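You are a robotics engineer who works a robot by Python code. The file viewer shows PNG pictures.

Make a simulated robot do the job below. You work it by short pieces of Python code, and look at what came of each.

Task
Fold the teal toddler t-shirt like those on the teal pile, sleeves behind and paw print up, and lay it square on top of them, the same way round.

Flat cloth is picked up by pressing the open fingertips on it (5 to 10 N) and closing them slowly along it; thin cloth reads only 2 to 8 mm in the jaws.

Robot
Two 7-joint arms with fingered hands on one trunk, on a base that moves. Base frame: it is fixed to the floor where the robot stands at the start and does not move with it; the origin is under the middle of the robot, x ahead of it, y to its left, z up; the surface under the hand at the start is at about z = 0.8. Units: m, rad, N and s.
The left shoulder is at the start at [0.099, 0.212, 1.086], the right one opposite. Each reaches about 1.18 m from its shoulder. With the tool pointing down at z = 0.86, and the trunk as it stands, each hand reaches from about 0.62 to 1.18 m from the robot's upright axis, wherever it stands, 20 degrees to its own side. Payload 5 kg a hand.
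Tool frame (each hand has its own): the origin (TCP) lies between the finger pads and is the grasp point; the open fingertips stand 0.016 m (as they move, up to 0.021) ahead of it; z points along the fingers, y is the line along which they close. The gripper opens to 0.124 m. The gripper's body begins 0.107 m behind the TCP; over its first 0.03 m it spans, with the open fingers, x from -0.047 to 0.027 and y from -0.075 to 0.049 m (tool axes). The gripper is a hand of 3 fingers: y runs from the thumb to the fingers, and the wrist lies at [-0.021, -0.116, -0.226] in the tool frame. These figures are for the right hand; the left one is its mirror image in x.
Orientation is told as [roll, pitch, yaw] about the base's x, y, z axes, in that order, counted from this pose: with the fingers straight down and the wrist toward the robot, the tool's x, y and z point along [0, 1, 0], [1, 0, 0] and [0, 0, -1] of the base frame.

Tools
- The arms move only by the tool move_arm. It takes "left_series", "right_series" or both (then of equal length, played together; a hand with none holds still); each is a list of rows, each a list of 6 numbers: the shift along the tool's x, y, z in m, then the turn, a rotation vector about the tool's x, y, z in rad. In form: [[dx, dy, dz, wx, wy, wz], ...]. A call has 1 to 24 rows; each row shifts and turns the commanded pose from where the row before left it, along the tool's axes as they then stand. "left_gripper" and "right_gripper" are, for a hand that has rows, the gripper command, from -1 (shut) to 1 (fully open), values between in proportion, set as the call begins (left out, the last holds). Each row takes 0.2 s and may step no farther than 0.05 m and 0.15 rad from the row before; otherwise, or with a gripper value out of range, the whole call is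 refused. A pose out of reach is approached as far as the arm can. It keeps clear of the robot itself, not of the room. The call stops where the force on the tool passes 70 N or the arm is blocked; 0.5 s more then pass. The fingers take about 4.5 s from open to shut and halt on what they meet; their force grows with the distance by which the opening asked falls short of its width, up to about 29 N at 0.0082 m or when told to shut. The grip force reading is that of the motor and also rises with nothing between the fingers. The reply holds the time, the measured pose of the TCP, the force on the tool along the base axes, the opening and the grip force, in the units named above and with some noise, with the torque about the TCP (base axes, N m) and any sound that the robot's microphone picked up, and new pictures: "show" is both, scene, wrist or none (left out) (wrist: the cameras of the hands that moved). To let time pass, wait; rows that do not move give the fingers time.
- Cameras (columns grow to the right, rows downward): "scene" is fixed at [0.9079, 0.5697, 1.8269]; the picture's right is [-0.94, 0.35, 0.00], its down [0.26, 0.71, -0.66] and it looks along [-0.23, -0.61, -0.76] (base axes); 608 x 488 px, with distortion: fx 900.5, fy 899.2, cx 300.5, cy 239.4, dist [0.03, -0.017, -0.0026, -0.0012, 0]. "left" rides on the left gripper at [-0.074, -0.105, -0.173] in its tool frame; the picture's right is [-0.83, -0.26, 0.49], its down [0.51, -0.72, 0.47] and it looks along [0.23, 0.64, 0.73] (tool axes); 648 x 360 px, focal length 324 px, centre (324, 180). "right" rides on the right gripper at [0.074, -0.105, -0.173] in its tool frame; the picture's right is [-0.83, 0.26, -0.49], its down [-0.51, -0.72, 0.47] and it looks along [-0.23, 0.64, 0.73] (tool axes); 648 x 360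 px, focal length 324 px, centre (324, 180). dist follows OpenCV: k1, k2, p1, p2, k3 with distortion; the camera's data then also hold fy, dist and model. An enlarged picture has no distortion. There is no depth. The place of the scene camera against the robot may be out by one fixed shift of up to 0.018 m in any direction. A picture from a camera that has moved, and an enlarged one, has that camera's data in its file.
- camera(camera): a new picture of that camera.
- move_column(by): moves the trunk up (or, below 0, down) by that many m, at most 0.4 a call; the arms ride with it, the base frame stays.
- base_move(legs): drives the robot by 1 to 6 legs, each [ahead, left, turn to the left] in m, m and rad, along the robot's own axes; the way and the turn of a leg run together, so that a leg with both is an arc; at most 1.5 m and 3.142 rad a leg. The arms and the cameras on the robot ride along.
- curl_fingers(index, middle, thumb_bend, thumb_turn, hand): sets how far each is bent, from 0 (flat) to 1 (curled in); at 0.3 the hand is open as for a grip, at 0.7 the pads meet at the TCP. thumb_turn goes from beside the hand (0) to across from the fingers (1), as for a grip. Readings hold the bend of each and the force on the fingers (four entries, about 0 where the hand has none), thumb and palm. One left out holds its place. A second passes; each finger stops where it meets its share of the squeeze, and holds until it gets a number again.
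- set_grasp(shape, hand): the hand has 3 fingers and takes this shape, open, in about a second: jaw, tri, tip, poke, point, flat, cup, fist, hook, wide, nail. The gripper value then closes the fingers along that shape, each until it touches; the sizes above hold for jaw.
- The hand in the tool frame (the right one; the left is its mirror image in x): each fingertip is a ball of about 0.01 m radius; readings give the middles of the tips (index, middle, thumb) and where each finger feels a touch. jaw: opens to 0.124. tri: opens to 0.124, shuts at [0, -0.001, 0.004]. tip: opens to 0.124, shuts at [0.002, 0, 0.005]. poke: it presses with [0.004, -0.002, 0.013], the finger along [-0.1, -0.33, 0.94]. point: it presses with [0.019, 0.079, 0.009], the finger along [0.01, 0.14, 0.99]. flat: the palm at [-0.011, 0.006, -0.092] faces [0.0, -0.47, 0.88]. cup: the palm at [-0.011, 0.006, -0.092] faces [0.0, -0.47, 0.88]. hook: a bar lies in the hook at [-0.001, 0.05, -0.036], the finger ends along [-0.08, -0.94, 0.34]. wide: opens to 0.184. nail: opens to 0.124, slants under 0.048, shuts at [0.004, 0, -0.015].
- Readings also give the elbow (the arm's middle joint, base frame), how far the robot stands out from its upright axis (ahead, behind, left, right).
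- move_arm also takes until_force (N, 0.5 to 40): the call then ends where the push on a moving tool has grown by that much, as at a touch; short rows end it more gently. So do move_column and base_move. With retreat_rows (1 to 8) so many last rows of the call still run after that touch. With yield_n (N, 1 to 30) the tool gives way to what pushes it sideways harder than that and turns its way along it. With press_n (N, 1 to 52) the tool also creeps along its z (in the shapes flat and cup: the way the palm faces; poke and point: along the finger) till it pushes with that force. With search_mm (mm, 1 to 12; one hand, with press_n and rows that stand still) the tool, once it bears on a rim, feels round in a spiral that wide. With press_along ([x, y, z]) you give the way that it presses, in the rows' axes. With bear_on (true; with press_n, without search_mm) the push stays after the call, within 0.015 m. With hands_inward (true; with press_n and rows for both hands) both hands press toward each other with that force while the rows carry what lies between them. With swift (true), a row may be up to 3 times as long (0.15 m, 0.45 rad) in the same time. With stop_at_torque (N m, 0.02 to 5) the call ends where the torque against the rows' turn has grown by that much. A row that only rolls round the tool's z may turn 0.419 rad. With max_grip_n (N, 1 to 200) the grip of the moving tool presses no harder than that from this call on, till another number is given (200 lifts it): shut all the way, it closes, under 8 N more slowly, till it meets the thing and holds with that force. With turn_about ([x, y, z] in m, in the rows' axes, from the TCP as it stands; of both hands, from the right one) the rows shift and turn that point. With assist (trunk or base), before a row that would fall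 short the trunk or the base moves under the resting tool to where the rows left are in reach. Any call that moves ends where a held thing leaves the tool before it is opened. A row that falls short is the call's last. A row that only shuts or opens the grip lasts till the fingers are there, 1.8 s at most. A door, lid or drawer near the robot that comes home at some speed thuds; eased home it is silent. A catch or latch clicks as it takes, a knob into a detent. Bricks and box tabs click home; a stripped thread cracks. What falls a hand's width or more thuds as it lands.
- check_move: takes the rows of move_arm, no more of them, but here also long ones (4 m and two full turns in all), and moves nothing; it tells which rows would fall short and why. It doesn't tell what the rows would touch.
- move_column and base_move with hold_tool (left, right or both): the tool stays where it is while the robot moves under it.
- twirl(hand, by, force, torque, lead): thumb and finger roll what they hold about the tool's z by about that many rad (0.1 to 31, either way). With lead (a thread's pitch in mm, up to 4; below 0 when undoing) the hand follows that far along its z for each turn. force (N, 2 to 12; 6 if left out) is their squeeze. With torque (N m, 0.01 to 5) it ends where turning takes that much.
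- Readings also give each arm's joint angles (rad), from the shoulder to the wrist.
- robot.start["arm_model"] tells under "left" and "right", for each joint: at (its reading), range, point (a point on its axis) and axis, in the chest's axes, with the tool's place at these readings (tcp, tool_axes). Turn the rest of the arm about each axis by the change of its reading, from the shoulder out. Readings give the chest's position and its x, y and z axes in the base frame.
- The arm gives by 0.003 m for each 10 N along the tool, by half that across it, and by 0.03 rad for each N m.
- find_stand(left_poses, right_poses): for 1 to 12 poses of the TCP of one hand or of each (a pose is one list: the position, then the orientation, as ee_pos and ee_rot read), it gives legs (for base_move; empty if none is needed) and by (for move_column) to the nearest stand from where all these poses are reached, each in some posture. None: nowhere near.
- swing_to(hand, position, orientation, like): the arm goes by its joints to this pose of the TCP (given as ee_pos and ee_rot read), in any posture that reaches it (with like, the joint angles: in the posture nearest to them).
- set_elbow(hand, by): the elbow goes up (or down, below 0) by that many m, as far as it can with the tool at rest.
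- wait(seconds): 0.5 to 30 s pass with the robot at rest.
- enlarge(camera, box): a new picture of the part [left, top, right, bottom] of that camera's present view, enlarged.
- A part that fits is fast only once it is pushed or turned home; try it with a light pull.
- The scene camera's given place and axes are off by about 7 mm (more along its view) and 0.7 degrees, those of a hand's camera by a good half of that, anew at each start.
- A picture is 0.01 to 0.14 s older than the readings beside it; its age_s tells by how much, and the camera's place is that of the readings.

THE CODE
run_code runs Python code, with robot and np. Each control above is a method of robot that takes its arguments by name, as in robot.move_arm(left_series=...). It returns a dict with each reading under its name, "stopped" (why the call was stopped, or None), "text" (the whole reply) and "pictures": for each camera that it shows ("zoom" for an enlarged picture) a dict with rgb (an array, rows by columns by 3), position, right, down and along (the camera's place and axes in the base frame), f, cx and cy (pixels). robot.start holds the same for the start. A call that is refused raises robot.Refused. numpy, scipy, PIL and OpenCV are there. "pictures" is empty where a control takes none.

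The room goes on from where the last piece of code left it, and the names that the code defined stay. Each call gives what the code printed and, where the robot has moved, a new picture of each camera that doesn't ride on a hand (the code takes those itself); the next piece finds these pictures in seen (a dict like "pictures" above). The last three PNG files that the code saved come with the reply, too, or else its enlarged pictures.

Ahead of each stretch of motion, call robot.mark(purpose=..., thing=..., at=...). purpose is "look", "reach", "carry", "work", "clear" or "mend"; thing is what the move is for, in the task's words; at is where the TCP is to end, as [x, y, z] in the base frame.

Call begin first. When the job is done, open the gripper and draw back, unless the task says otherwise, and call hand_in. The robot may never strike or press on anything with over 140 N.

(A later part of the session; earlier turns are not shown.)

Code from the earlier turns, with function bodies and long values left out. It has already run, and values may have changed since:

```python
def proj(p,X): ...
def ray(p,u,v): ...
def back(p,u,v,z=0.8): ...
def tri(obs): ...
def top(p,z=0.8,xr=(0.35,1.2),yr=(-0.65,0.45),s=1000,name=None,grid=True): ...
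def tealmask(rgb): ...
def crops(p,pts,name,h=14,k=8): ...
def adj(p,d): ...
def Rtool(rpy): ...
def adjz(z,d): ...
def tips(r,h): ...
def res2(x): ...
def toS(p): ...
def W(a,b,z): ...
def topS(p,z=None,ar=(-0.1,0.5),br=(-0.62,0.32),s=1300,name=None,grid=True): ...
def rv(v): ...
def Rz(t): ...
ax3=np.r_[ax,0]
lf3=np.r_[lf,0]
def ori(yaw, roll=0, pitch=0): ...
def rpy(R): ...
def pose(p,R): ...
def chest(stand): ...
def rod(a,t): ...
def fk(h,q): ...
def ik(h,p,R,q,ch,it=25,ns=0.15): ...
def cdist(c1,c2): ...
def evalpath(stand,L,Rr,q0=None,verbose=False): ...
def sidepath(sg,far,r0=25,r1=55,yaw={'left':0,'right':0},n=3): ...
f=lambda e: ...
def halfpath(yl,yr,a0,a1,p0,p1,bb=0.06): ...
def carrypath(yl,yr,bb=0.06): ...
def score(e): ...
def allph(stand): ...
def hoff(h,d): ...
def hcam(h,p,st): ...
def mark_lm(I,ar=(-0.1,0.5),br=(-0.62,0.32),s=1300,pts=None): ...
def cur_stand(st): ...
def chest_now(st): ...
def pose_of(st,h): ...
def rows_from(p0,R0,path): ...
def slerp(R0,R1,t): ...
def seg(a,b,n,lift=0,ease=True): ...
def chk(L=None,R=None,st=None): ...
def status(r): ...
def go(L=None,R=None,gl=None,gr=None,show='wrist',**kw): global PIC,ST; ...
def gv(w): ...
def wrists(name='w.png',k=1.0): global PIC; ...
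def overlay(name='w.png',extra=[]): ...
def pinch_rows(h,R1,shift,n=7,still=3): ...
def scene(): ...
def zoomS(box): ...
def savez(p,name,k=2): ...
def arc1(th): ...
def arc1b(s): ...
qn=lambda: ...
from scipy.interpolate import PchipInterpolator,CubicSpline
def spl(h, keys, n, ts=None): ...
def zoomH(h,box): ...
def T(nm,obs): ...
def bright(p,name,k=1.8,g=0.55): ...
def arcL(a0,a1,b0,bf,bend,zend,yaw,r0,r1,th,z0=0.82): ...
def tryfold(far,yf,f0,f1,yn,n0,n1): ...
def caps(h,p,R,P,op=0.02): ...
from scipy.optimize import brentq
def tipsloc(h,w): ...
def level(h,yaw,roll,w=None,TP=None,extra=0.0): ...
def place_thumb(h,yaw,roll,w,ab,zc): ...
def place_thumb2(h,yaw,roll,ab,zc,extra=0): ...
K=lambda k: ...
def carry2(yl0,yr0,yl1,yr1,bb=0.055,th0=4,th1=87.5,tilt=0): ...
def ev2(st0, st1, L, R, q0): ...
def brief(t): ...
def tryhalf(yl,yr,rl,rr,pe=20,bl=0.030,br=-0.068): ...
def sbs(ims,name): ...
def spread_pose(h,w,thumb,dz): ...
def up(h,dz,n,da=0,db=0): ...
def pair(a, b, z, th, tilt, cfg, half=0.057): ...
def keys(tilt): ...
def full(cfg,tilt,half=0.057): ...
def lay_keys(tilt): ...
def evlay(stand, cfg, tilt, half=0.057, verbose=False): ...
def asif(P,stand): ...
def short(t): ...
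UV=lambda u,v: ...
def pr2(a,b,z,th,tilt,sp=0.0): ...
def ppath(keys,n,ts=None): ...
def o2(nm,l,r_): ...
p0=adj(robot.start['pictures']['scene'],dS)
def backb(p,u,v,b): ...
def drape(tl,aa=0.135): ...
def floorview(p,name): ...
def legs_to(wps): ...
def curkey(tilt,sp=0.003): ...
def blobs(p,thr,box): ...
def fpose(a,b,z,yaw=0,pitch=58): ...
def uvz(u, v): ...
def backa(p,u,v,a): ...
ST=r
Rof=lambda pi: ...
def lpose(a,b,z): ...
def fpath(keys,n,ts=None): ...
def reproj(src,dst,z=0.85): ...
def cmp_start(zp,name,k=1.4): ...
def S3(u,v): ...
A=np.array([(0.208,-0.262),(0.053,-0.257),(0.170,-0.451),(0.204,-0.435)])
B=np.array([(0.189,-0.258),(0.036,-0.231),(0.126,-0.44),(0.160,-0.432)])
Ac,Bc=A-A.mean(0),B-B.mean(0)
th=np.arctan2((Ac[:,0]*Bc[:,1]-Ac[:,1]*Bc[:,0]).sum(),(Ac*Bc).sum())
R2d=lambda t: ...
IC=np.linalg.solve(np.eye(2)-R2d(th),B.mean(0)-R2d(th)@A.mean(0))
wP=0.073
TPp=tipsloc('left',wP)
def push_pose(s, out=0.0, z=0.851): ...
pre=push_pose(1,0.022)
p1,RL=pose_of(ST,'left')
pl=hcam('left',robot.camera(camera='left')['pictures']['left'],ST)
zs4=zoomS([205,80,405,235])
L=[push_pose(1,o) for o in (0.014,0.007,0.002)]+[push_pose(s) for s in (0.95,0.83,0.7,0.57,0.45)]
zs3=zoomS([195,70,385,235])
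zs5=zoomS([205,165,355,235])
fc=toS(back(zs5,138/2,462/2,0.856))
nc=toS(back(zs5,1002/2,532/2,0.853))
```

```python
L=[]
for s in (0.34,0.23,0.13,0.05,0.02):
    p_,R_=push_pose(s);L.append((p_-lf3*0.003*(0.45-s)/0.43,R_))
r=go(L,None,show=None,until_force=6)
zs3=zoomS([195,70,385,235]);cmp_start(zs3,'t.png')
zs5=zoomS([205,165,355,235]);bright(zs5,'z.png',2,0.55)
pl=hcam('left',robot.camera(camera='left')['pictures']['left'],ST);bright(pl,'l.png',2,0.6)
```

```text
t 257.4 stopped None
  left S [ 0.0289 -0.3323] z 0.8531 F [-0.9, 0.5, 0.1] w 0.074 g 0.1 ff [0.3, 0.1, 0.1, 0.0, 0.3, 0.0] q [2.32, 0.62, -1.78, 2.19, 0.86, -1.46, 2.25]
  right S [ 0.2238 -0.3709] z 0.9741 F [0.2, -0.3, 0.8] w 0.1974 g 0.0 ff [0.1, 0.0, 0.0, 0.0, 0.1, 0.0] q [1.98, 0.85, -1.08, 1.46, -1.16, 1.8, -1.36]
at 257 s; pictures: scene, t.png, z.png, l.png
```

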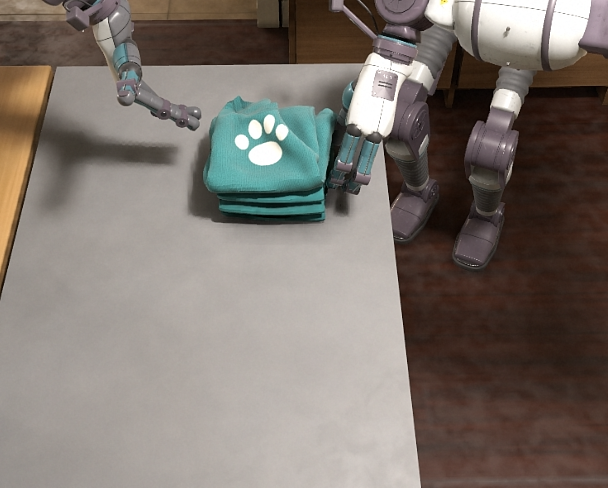

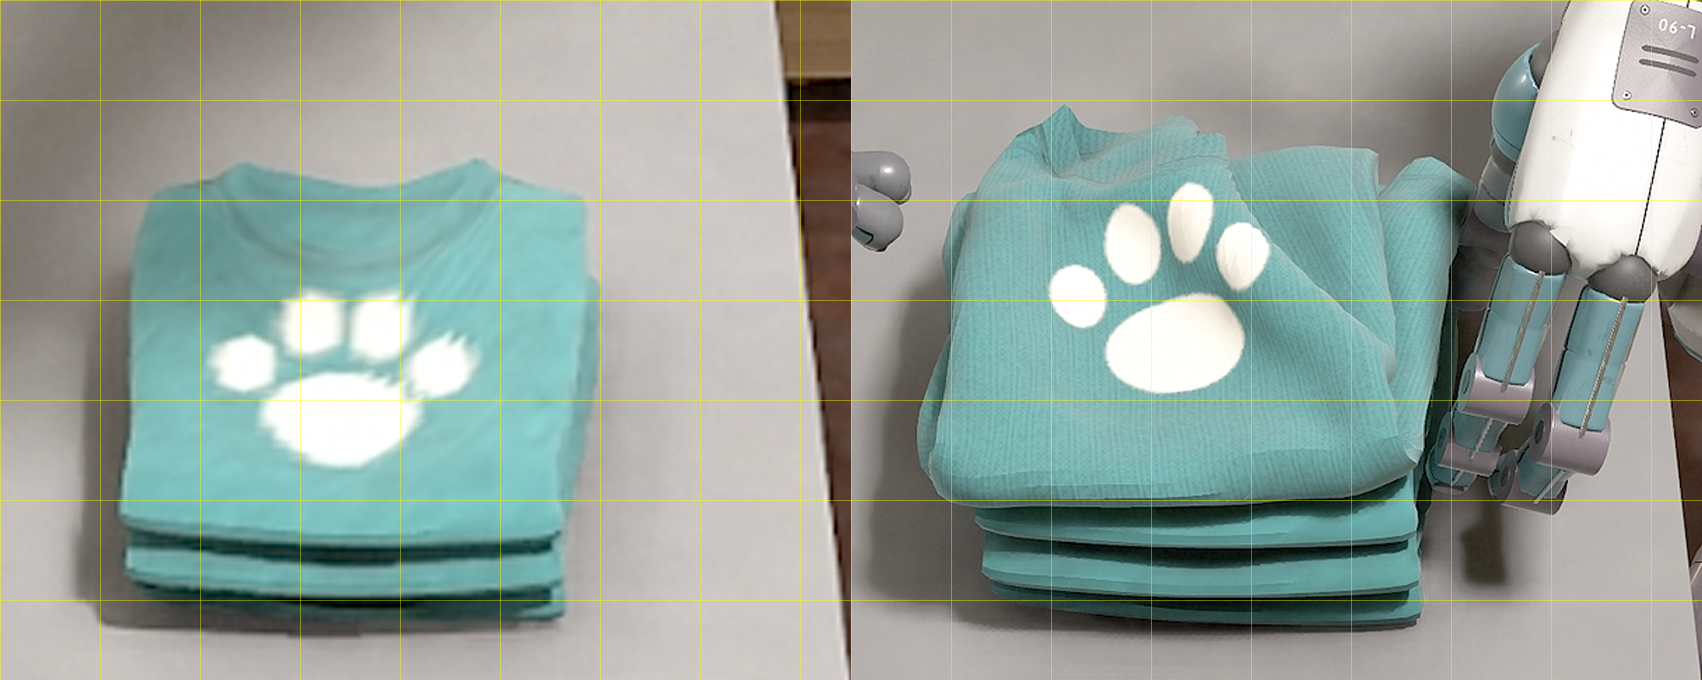

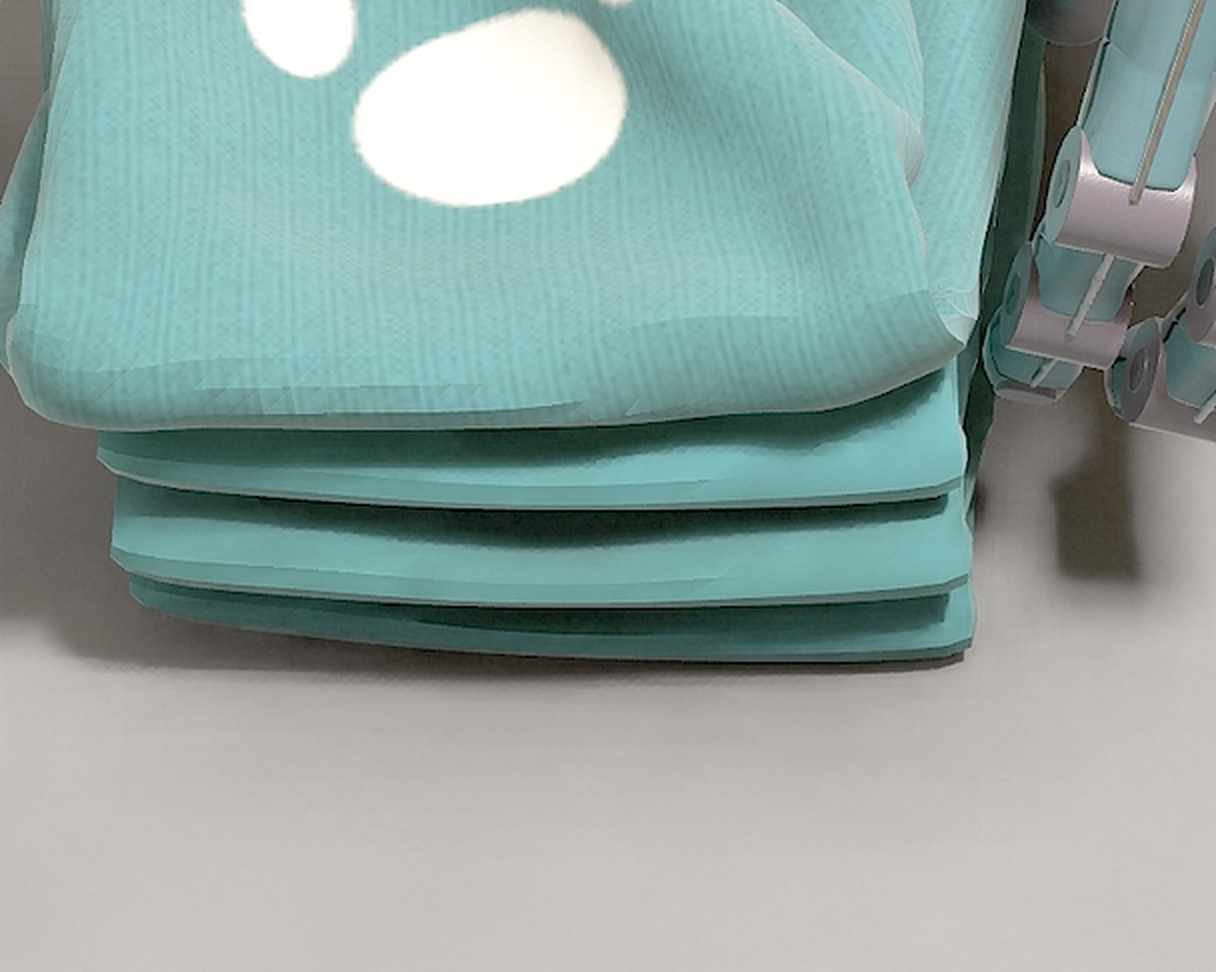

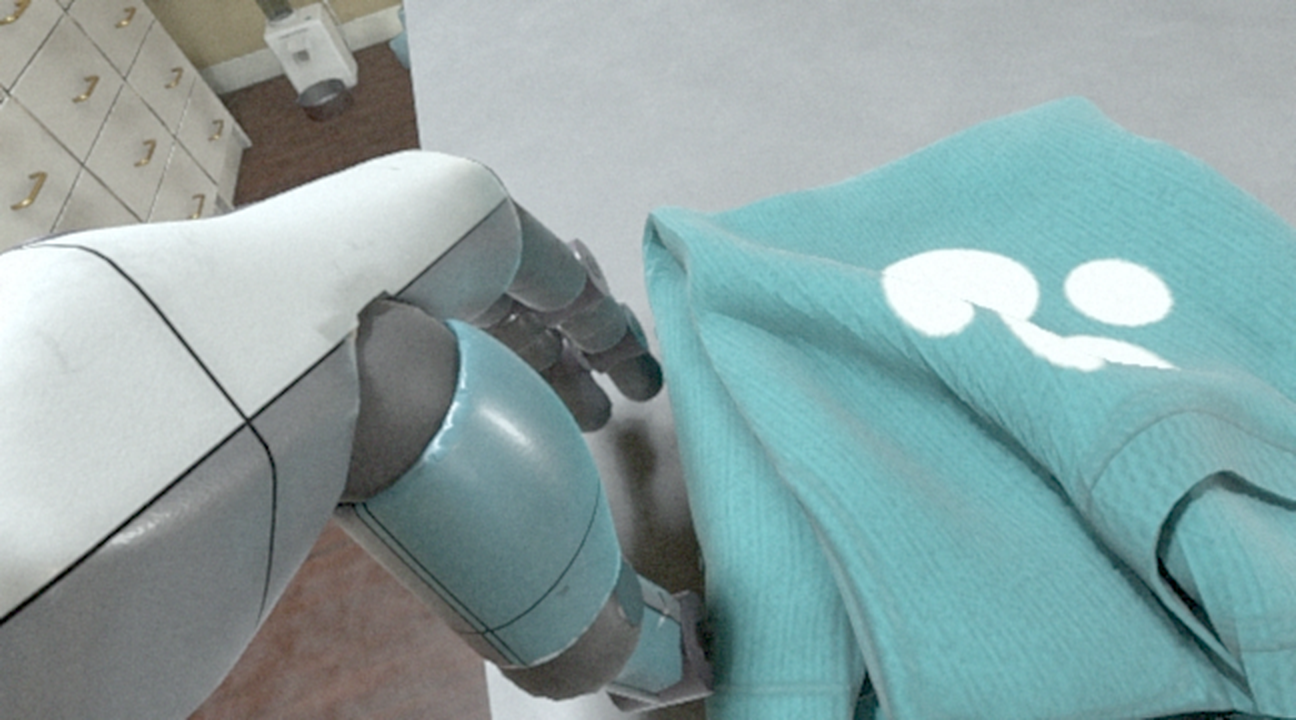

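```python
TP=tipsloc('left',0.028)
Rof=lambda pi:Rz(np.radians(80))@ori(0,-6,pi)
pi=brentq(lambda pi:(TP@Rof(pi).T)[:2,2].min()-(TP@Rof(pi).T)[2,2]-0.012,-40,30);RL=Rof(pi);print(pi)
hl=lpose(0.072,-0.458,0.925)
p1,R1=pose_of(ST,'left');s1=toS(p1);sh=toS(hl[0])
Kl=np.array([(*s1,p1[2],0),(s1[0]-0.022,s1[1],p1[2]+0.002,0),(s1[0]-0.035,s1[1]-0.01,0.895,0.2),(0.02,-0.39,0.935,0.7),(*sh,hl[0][2],1)])
F=PchipInterpolator([0,2.5,5.5,9.5,13],Kl);L=[(W(*k[:3]),slerp(R1,RL,k[3])) for k in F(np.arange(1,14))]
print(brief(chk(L+[lpose(0.072,-0.455,0.872),lpose(0.035,-0.44,0.91),lpose(0.03,-0.44,0.88)],None)))
robot.mark(purpose='mend',thing='teal toddler t-shirt',at=[float(x) for x in hl[0]])
r=go(L,None,gl=gv(0.028),show=None)
print([(toS(x).round(3),x[2].round(3)) for x in tips(ST,'left')])
pl=hcam('left',robot.camera(camera='left')['pictures']['left'],ST);bright(pl,'l.png',2,0.6)
zs4=zoomS([195,70,385,235]);savez(zs4,'z.png',2)
pr=hcam('right',robot.camera(camera='right')['pictures']['right'],ST);bright(pr,'r.png',2,0.6)
```

```text
-17.755510355090124
every row is in reach
t 260.6 stopped None
  left S [ 0.0749 -0.4356] z 0.9358 F [-0.3, 0.1, 0.2] w 0.0278 g 0.0 ff [0.1, 0.1, 0.0, 0.0, 0.0, 0.0] q [2.57, 0.24, -1.83, 2.23, 0.97, -1.79, 2.3]
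  right S [ 0.2235 -0.3705] z 0.9742 F [0.2, 0.1, 0.8] w 0.1974 g 0.0 ff [0.0, 0.0, 0.0, 0.0, 0.1, 0.1] q [1.98, 0.85, -1.08, 1.46, -1.16, 1.8, -1.36]
[(array([ 0.089, -0.414]), np.float64(0.94)), (array([ 0.064, -0.409]), np.float64(0.937)), (array([ 0.072, -0.458]), np.float64(0.925))]
at 261 s; pictures: scene, l.png, z.png, r.png
```

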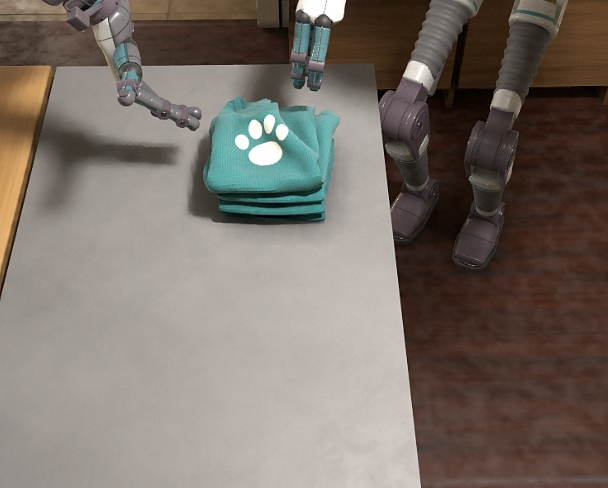

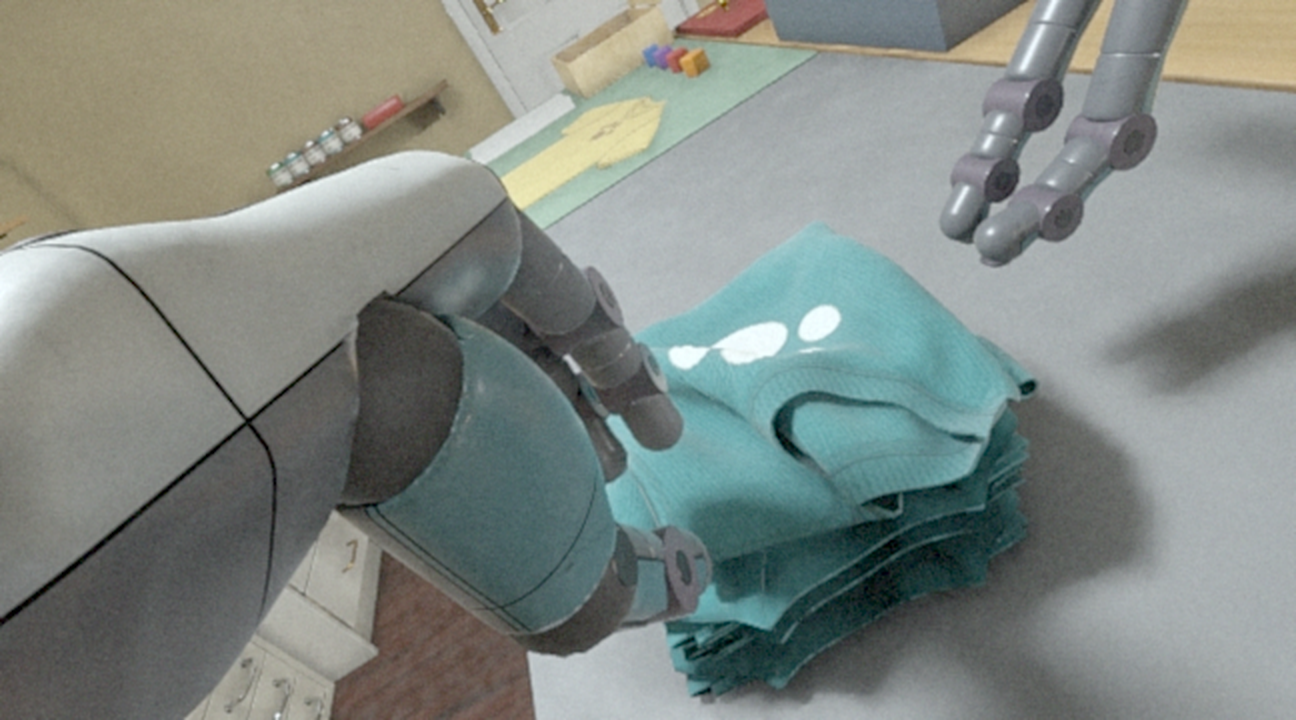

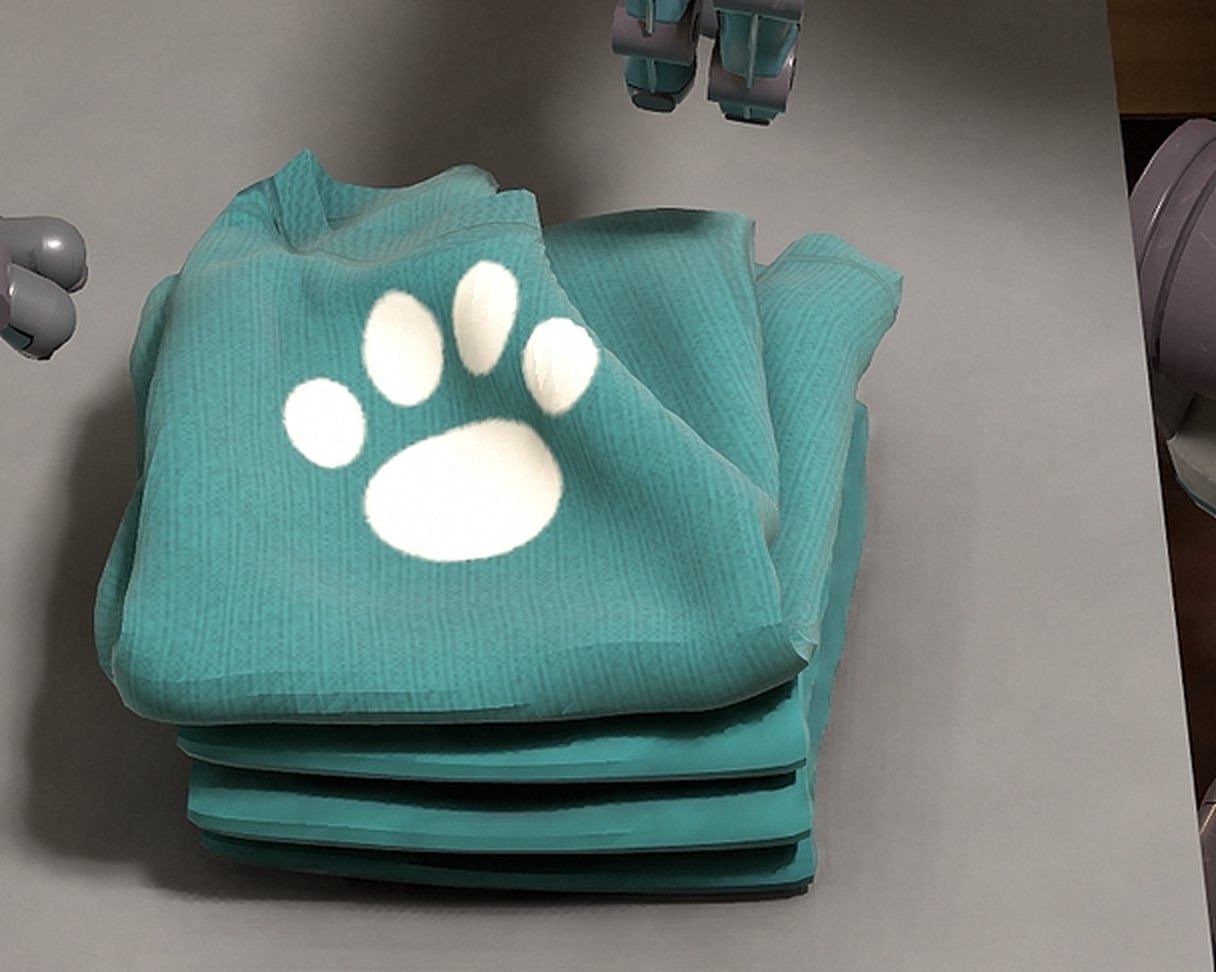

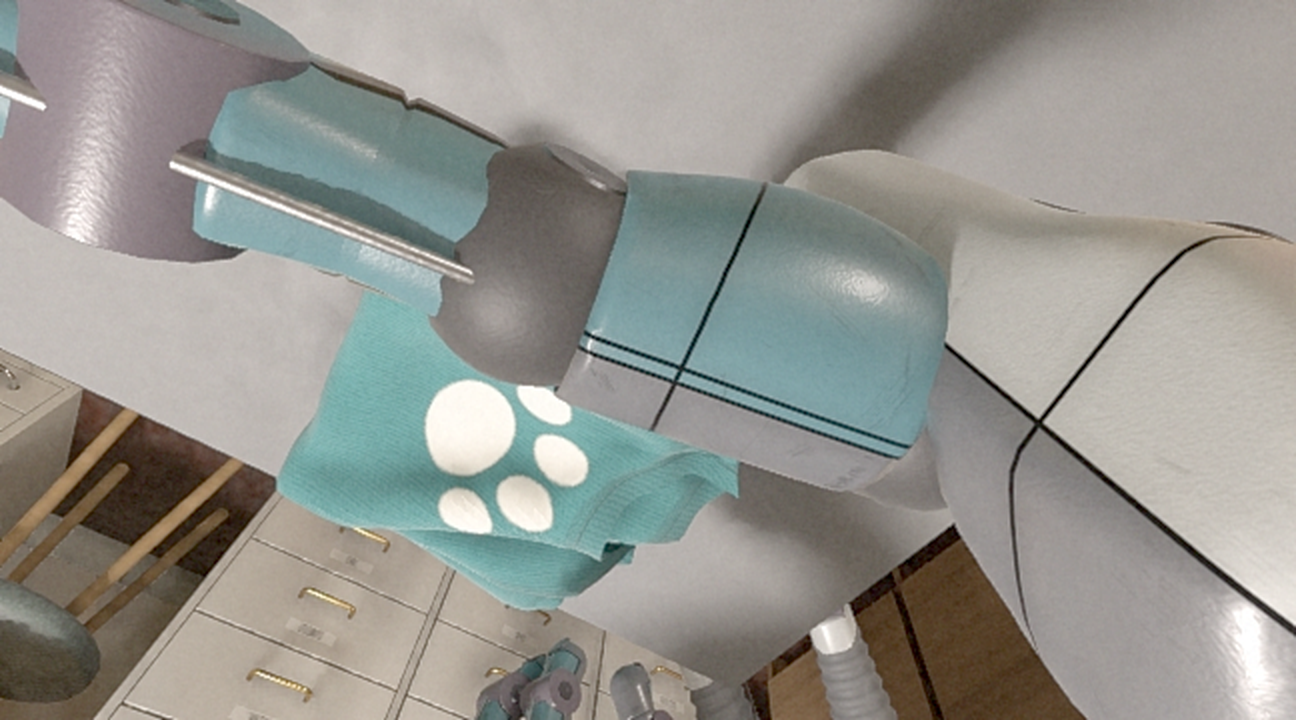

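```python
E_s=np.array([(545,228),(600,215),(660,208),(710,211),(752,217)])/2
for u,v in ((715,559),(760,549),(800,538),(850,525),(895,518)):
    best=None
    for z in np.arange(0.85,0.91,0.0005):
        X=back(pl,u/2,v/2,z);uv=proj(zs4,X);d=abs(uv[1]-np.interp(uv[0],E_s[:,0],E_s[:,1]))
        if best is None or d<best[0]: best=(d,X)
    print(toS(best[1]).round(3),best[1][2].round(3),round(best[0],1))
TP=np.array(ST['left_fingertips'])
a_,b_=0.078,-0.449
L=seg(pose_of(ST,'left'),lpose(a_,b_,0.892),3,ease=False)+seg(lpose(a_,b_,0.892),lpose(a_,b_,0.872),4,ease=False)
r=go(L,None,show=None,until_force=2.5)
print([(toS(x).round(3),x[2].round(3)) for x in tips(ST,'left')])
zl=zoomH('left',[270,170,440,340]);bright(zl,'l.png',2.1,0.55)
zr=zoomH('right',[200,220,370,360]);bright(zr,'r.png',2.1,0.6)
```

```text
[ 0.077 -0.428] 0.88 0.0
[ 0.094 -0.432] 0.876 0.1
[ 0.109 -0.434] 0.871 0.5
[ 0.127 -0.437] 0.866 0.2
[ 0.143 -0.442] 0.862 0.2
t 263.7 stopped stopped in row 7 (left hand): the force on the tool changed by as much as was asked; the commanded pose now lies on the row's line, as far along as the tool got
  left S [ 0.0813 -0.4259] z 0.8836 F [-0.5, 0.0, 0.6] w 0.0286 g 0.1 ff [0.0, 0.1, 0.1, 0.0, 0.3, 0.0] q [2.5, 0.23, -1.9, 2.2, 0.89, -1.76, 2.34]
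  right S [ 0.2239 -0.3711] z 0.9742 F [0.3, -0.3, 0.9] w 0.1974 g 0.1 ff [0.1, 0.1, 0.1, 0.0, 0.0, 0.1] q [1.98, 0.85, -1.08, 1.46, -1.16, 1.8, -1.35]
[(array([ 0.096, -0.404]), np.float64(0.887)), (array([ 0.07 , -0.398]), np.float64(0.885)), (array([ 0.078, -0.449]), np.float64(0.873))]
at 264 s; pictures: scene, l.png, r.png
```

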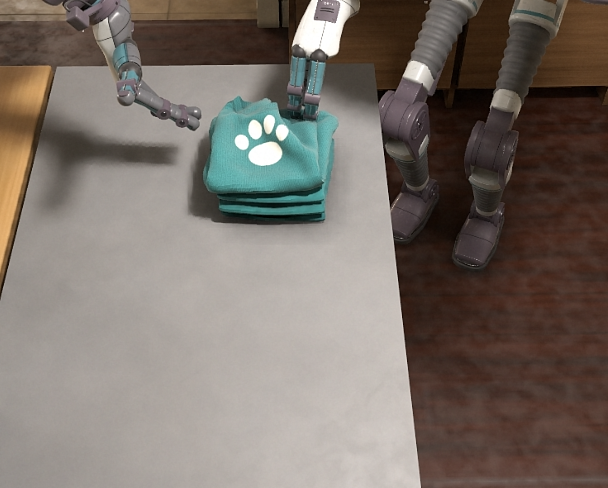

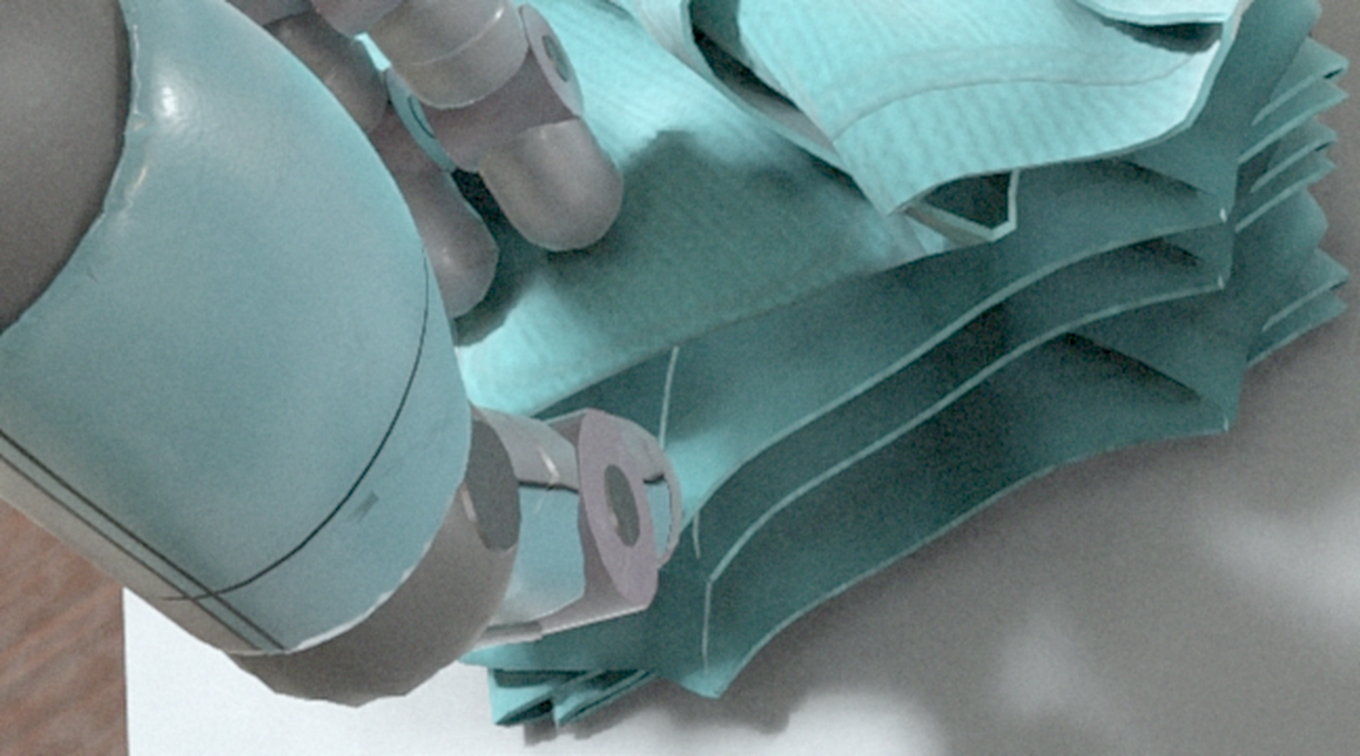

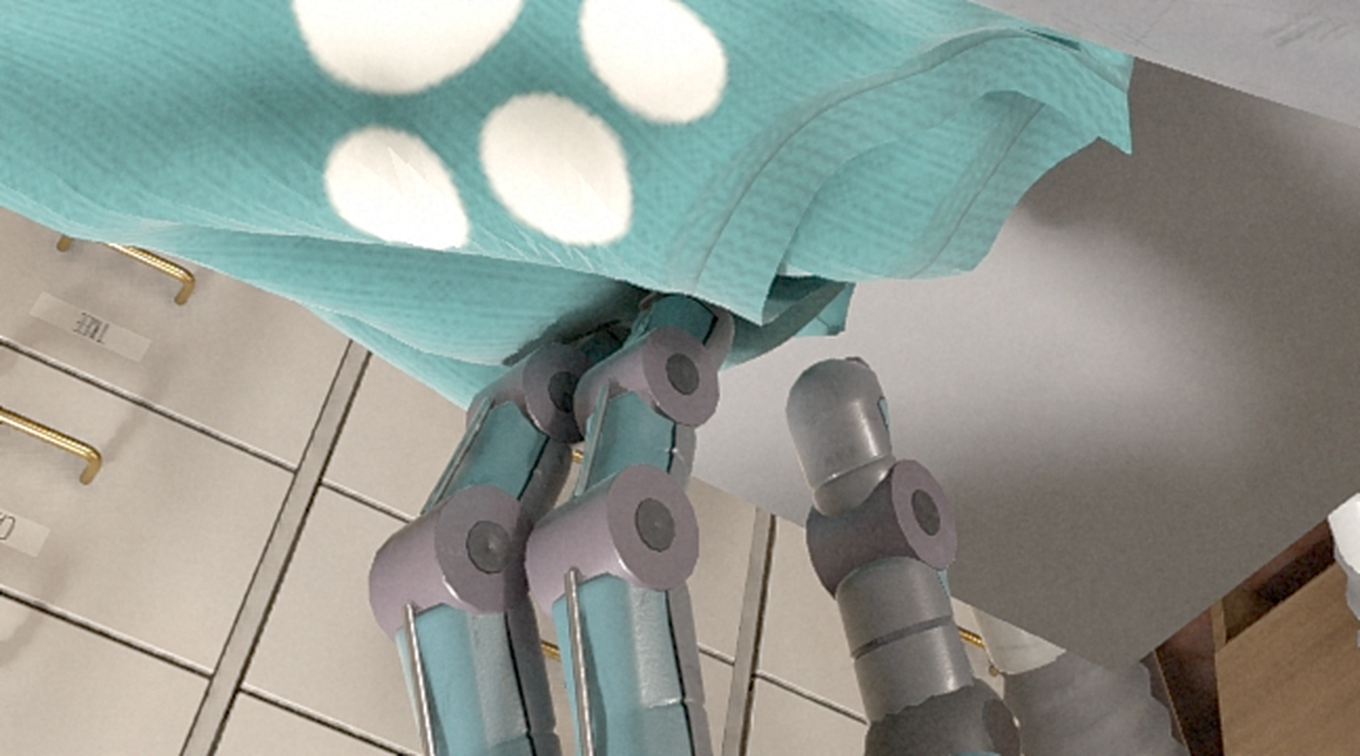

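```python
p1,RL=pose_of(ST,'left')
L=seg((p1,RL),(p1+lf3*0.005-[0,0,0.001],RL),6,ease=False);L+=[L[-1]]*5
r=go(L,None,gl=-1,show=None)
print([(toS(x).round(3),x[2].round(3)) for x in tips(ST,'left')])
zl=zoomH('left',[270,170,440,340]);bright(zl,'l0.png',2.1,0.55)
if ST['left_gripper_force']>20:
    p1,RL=pose_of(ST,'left');PLAY=(p1.copy(),RL.copy())
    r=go(seg((p1,RL),(p1+[0,0,0.024]-ax3*0.003,RL),4),None,show=None)
zl=zoomH('left',[270,170,440,340]);bright(zl,'l.png',2.1,0.55)
zs4=zoomS([195,70,385,235]);savez(zs4,'z.png',2)
```

```text
t 267.5 stopped None
  left S [ 0.0815 -0.4214] z 0.8829 F [-0.5, -0.2, -0.1] w 0.0 g 29.2 ff [0.0, 0.0, 0.0, 0.0, 0.1, 0.0] q [2.5, 0.23, -1.9, 2.2, 0.88, -1.75, 2.33]
  right S [ 0.2239 -0.3711] z 0.9741 F [0.3, -0.3, 0.8] w 0.1974 g 0.0 ff [0.0, 0.0, 0.0, 0.0, 0.1, 0.0] q [1.98, 0.85, -1.08, 1.46, -1.16, 1.8, -1.35]
[(array([ 0.09 , -0.423]), np.float64(0.879)), (array([ 0.067, -0.419]), np.float64(0.878)), (array([ 0.078, -0.429]), np.float64(0.878))]
t 268.8 stopped None
  left S [ 0.0784 -0.4209] z 0.9063 F [-0.1, -0.1, -0.3] w 0.0 g 2.7 ff [0.1, 0.0, 0.0, 0.0, 0.1, 0.0] q [2.52, 0.25, -1.87, 2.21, 0.91, -1.76, 2.3]
  right S [ 0.2238 -0.3711] z 0.9741 F [0.2, -0.3, 0.7] w 0.1974 g 0.0 ff [0.1, 0.0, 0.0, 0.0, 0.1, 0.1] q [1.98, 0.85, -1.08, 1.46, -1.16, 1.8, -1.35]
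at 269 s; pictures: scene, l0.png, l.png, z.png
```

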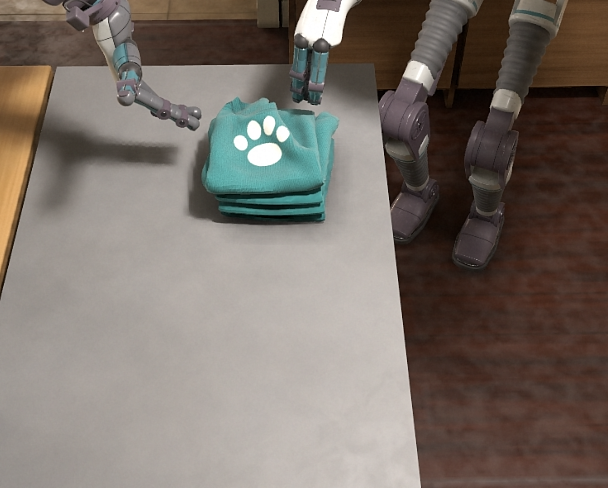

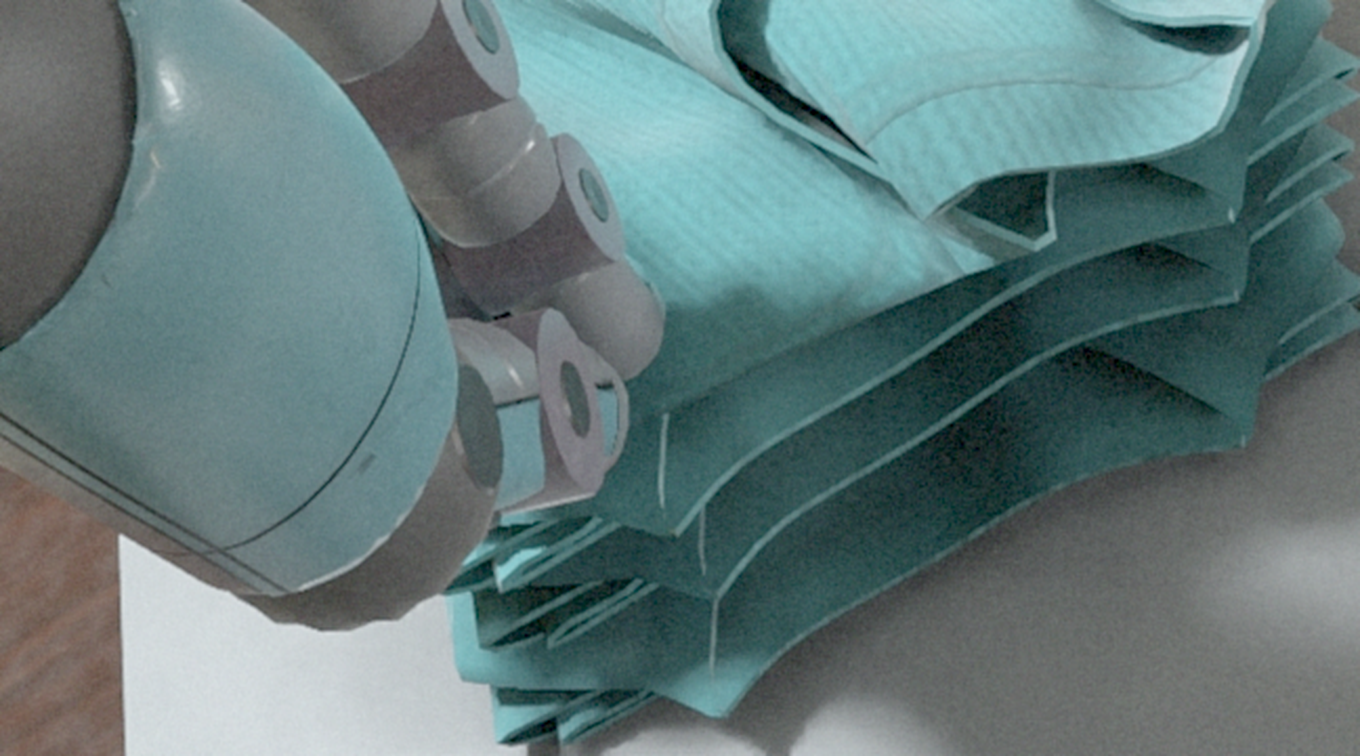

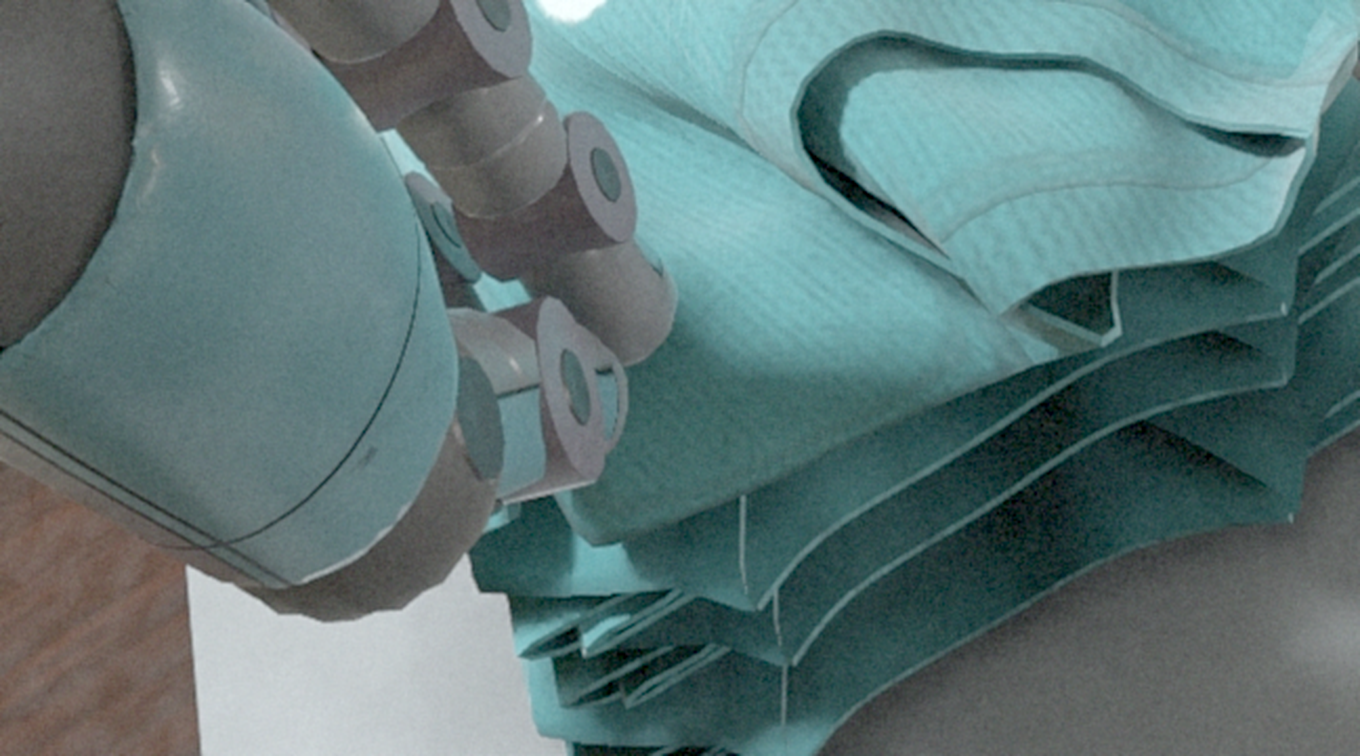

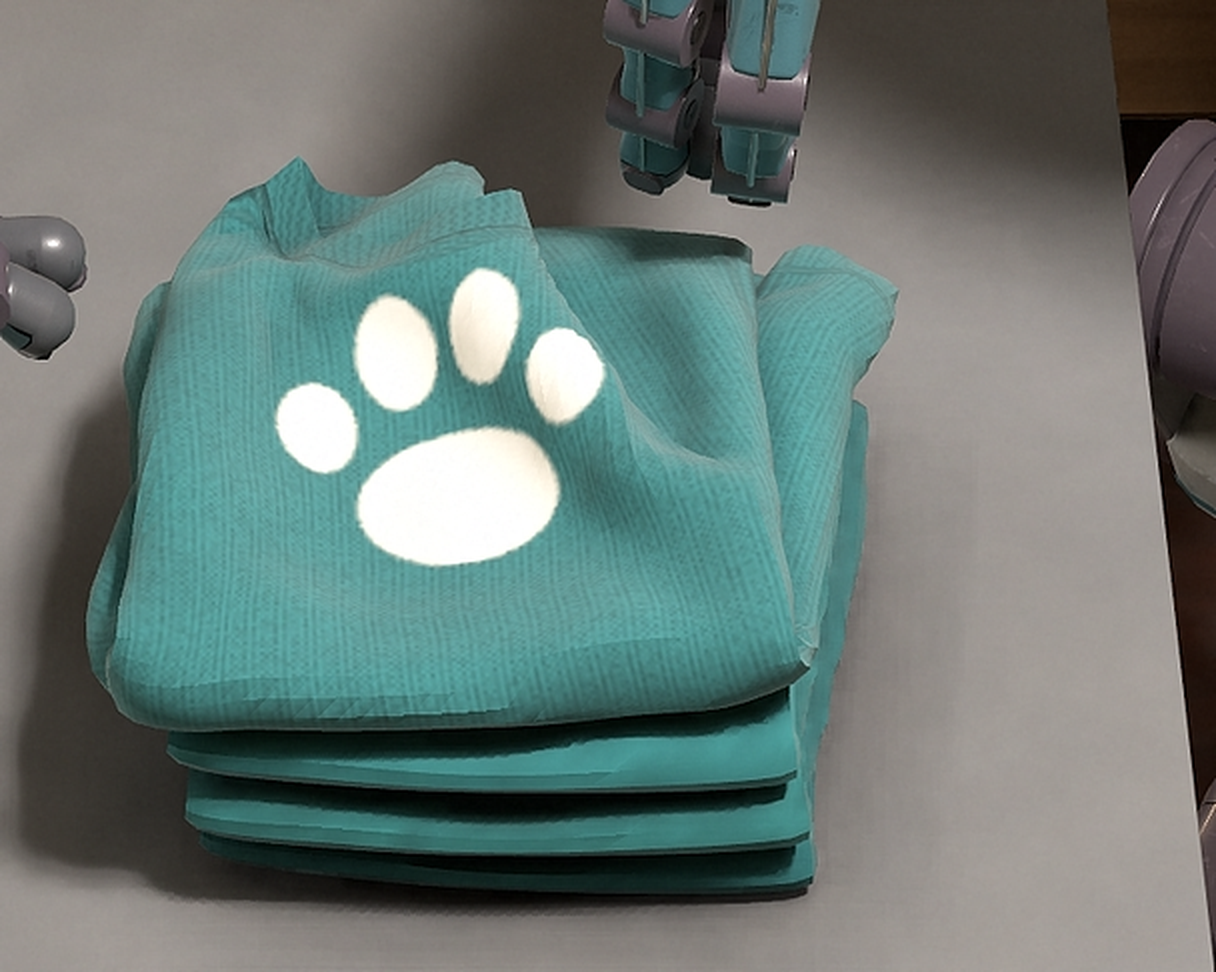

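```python
print('hem end',[toS(back(zs4,u/2,v/2,0.872)).round(3) for u,v in ((765,275),(810,246),(895,290))])
print('chest edge',[toS(back(zs4,u/2,v/2,0.874)).round(3) for u,v in ((545,229),(650,231),(748,245))])
print('chest edge L',[toS(back(zl,u/2.1,v/2.1,0.874)).round(3) for u,v in ((595,545),(745,495),(900,420))])
wS=0.04;TPs=tipsloc('left',wS)
from scipy.optimize import fsolve
def res(x):
    R=Rz(np.radians(x[0]))@ori(0,x[1],x[2]);t=TPs@R.T
    return [(t[1]-t[0])@lf3-0.002,(t[1]-t[0])[2]-0.003,(t[2]-t[0])[2]-0.007]
x=fsolve(res,[85,0,0]);RS=Rz(np.radians(x[0]))@ori(0,x[1],x[2]);print(x)
def ipose(a,b,z): return (W(a,b,z)-RS@TPs[0],RS)
print([(toS(q_).round(3),q_[2].round(3)) for q_ in TPs@RS.T+ipose(0.102,-0.418,0.876)[0]])
L=seg(pose_of(ST,'left'),ipose(0.102,-0.418,0.9),8)
print(brief(chk(L+[ipose(0.102,-0.418,0.876),ipose(0.064,-0.418,0.878)],None)))
```

```text
hem end [array([ 0.057, -0.411]), array([ 0.045, -0.422]), array([ 0.023, -0.405])]
chest edge [array([ 0.115, -0.428]), array([ 0.087, -0.427]), array([ 0.062, -0.421])]
chest edge L [array([ 0.066, -0.433]), array([ 0.09, -0.44]), array([ 0.115, -0.444])]
[86.93077844  6.09604014  4.28406879]
[(array([ 0.102, -0.418]), np.float64(0.876)), (array([ 0.078, -0.416]), np.float64(0.879)), (array([ 0.091, -0.477]), np.float64(0.883))]
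every row is in reach
at 269 s; pictures: scene
```

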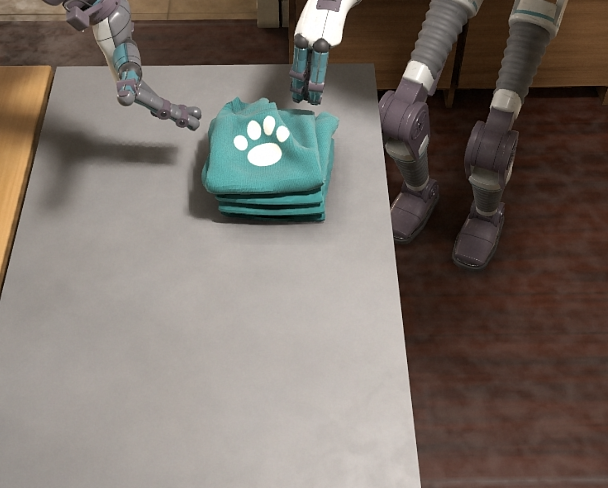

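```python
L=seg(pose_of(ST,'left'),ipose(0.099,-0.423,0.895),8)
r=go(L,None,gl=gv(wS),show=None)
TPs=np.array(ST['left_fingertips'])
r=go(seg(pose_of(ST,'left'),ipose(0.099,-0.423,0.8745),8,ease=False),None,show=None,until_force=1.5)
print([(toS(x).round(3),x[2].round(4)) for x in tips(ST,'left')])
zl=zoomH('left',[270,150,440,320]);bright(zl,'l.png',2.1,0.55)
zs4=zoomS([195,70,385,235]);savez(zs4,'z.png',2)
```

```text
t 270.8 stopped None
  left S [ 0.0902 -0.4509] z 0.9027 F [-0.2, 0.2, -0.1] w 0.0402 g 0.2 ff [0.0, 0.1, 0.0, 0.1, 0.0, 0.0] q [2.48, 0.2, -1.73, 1.96, 1.36, -1.78, 2.12]
  right S [ 0.224 -0.371] z 0.974 F [0.3, -0.3, 0.8] w 0.1974 g 0.0 ff [0.1, 0.0, 0.0, 0.0, 0.1, 0.1] q [1.98, 0.85, -1.08, 1.46, -1.16, 1.8, -1.35]
t 272.7 stopped None
  left S [ 0.0885 -0.4525] z 0.8831 F [0.0, 0.9, 0.7] w 0.0402 g 0.0 ff [0.0, 0.0, 0.1, 0.1, 0.0, 0.0] q [2.46, 0.2, -1.75, 1.97, 1.35, -1.76, 2.14]
  right S [ 0.2239 -0.3711] z 0.9742 F [0.2, -0.3, 0.7] w 0.1974 g 0.1 ff [0.1, 0.1, 0.0, 0.0, 0.0, 0.0] q [1.98, 0.85, -1.08, 1.46, -1.16, 1.8, -1.35]
[(array([ 0.098, -0.423]), np.float64(0.8747)), (array([ 0.075, -0.422]), np.float64(0.8773)), (array([ 0.086, -0.484]), np.float64(0.8815))]
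at 273 s; pictures: scene, l.png, z.png
```

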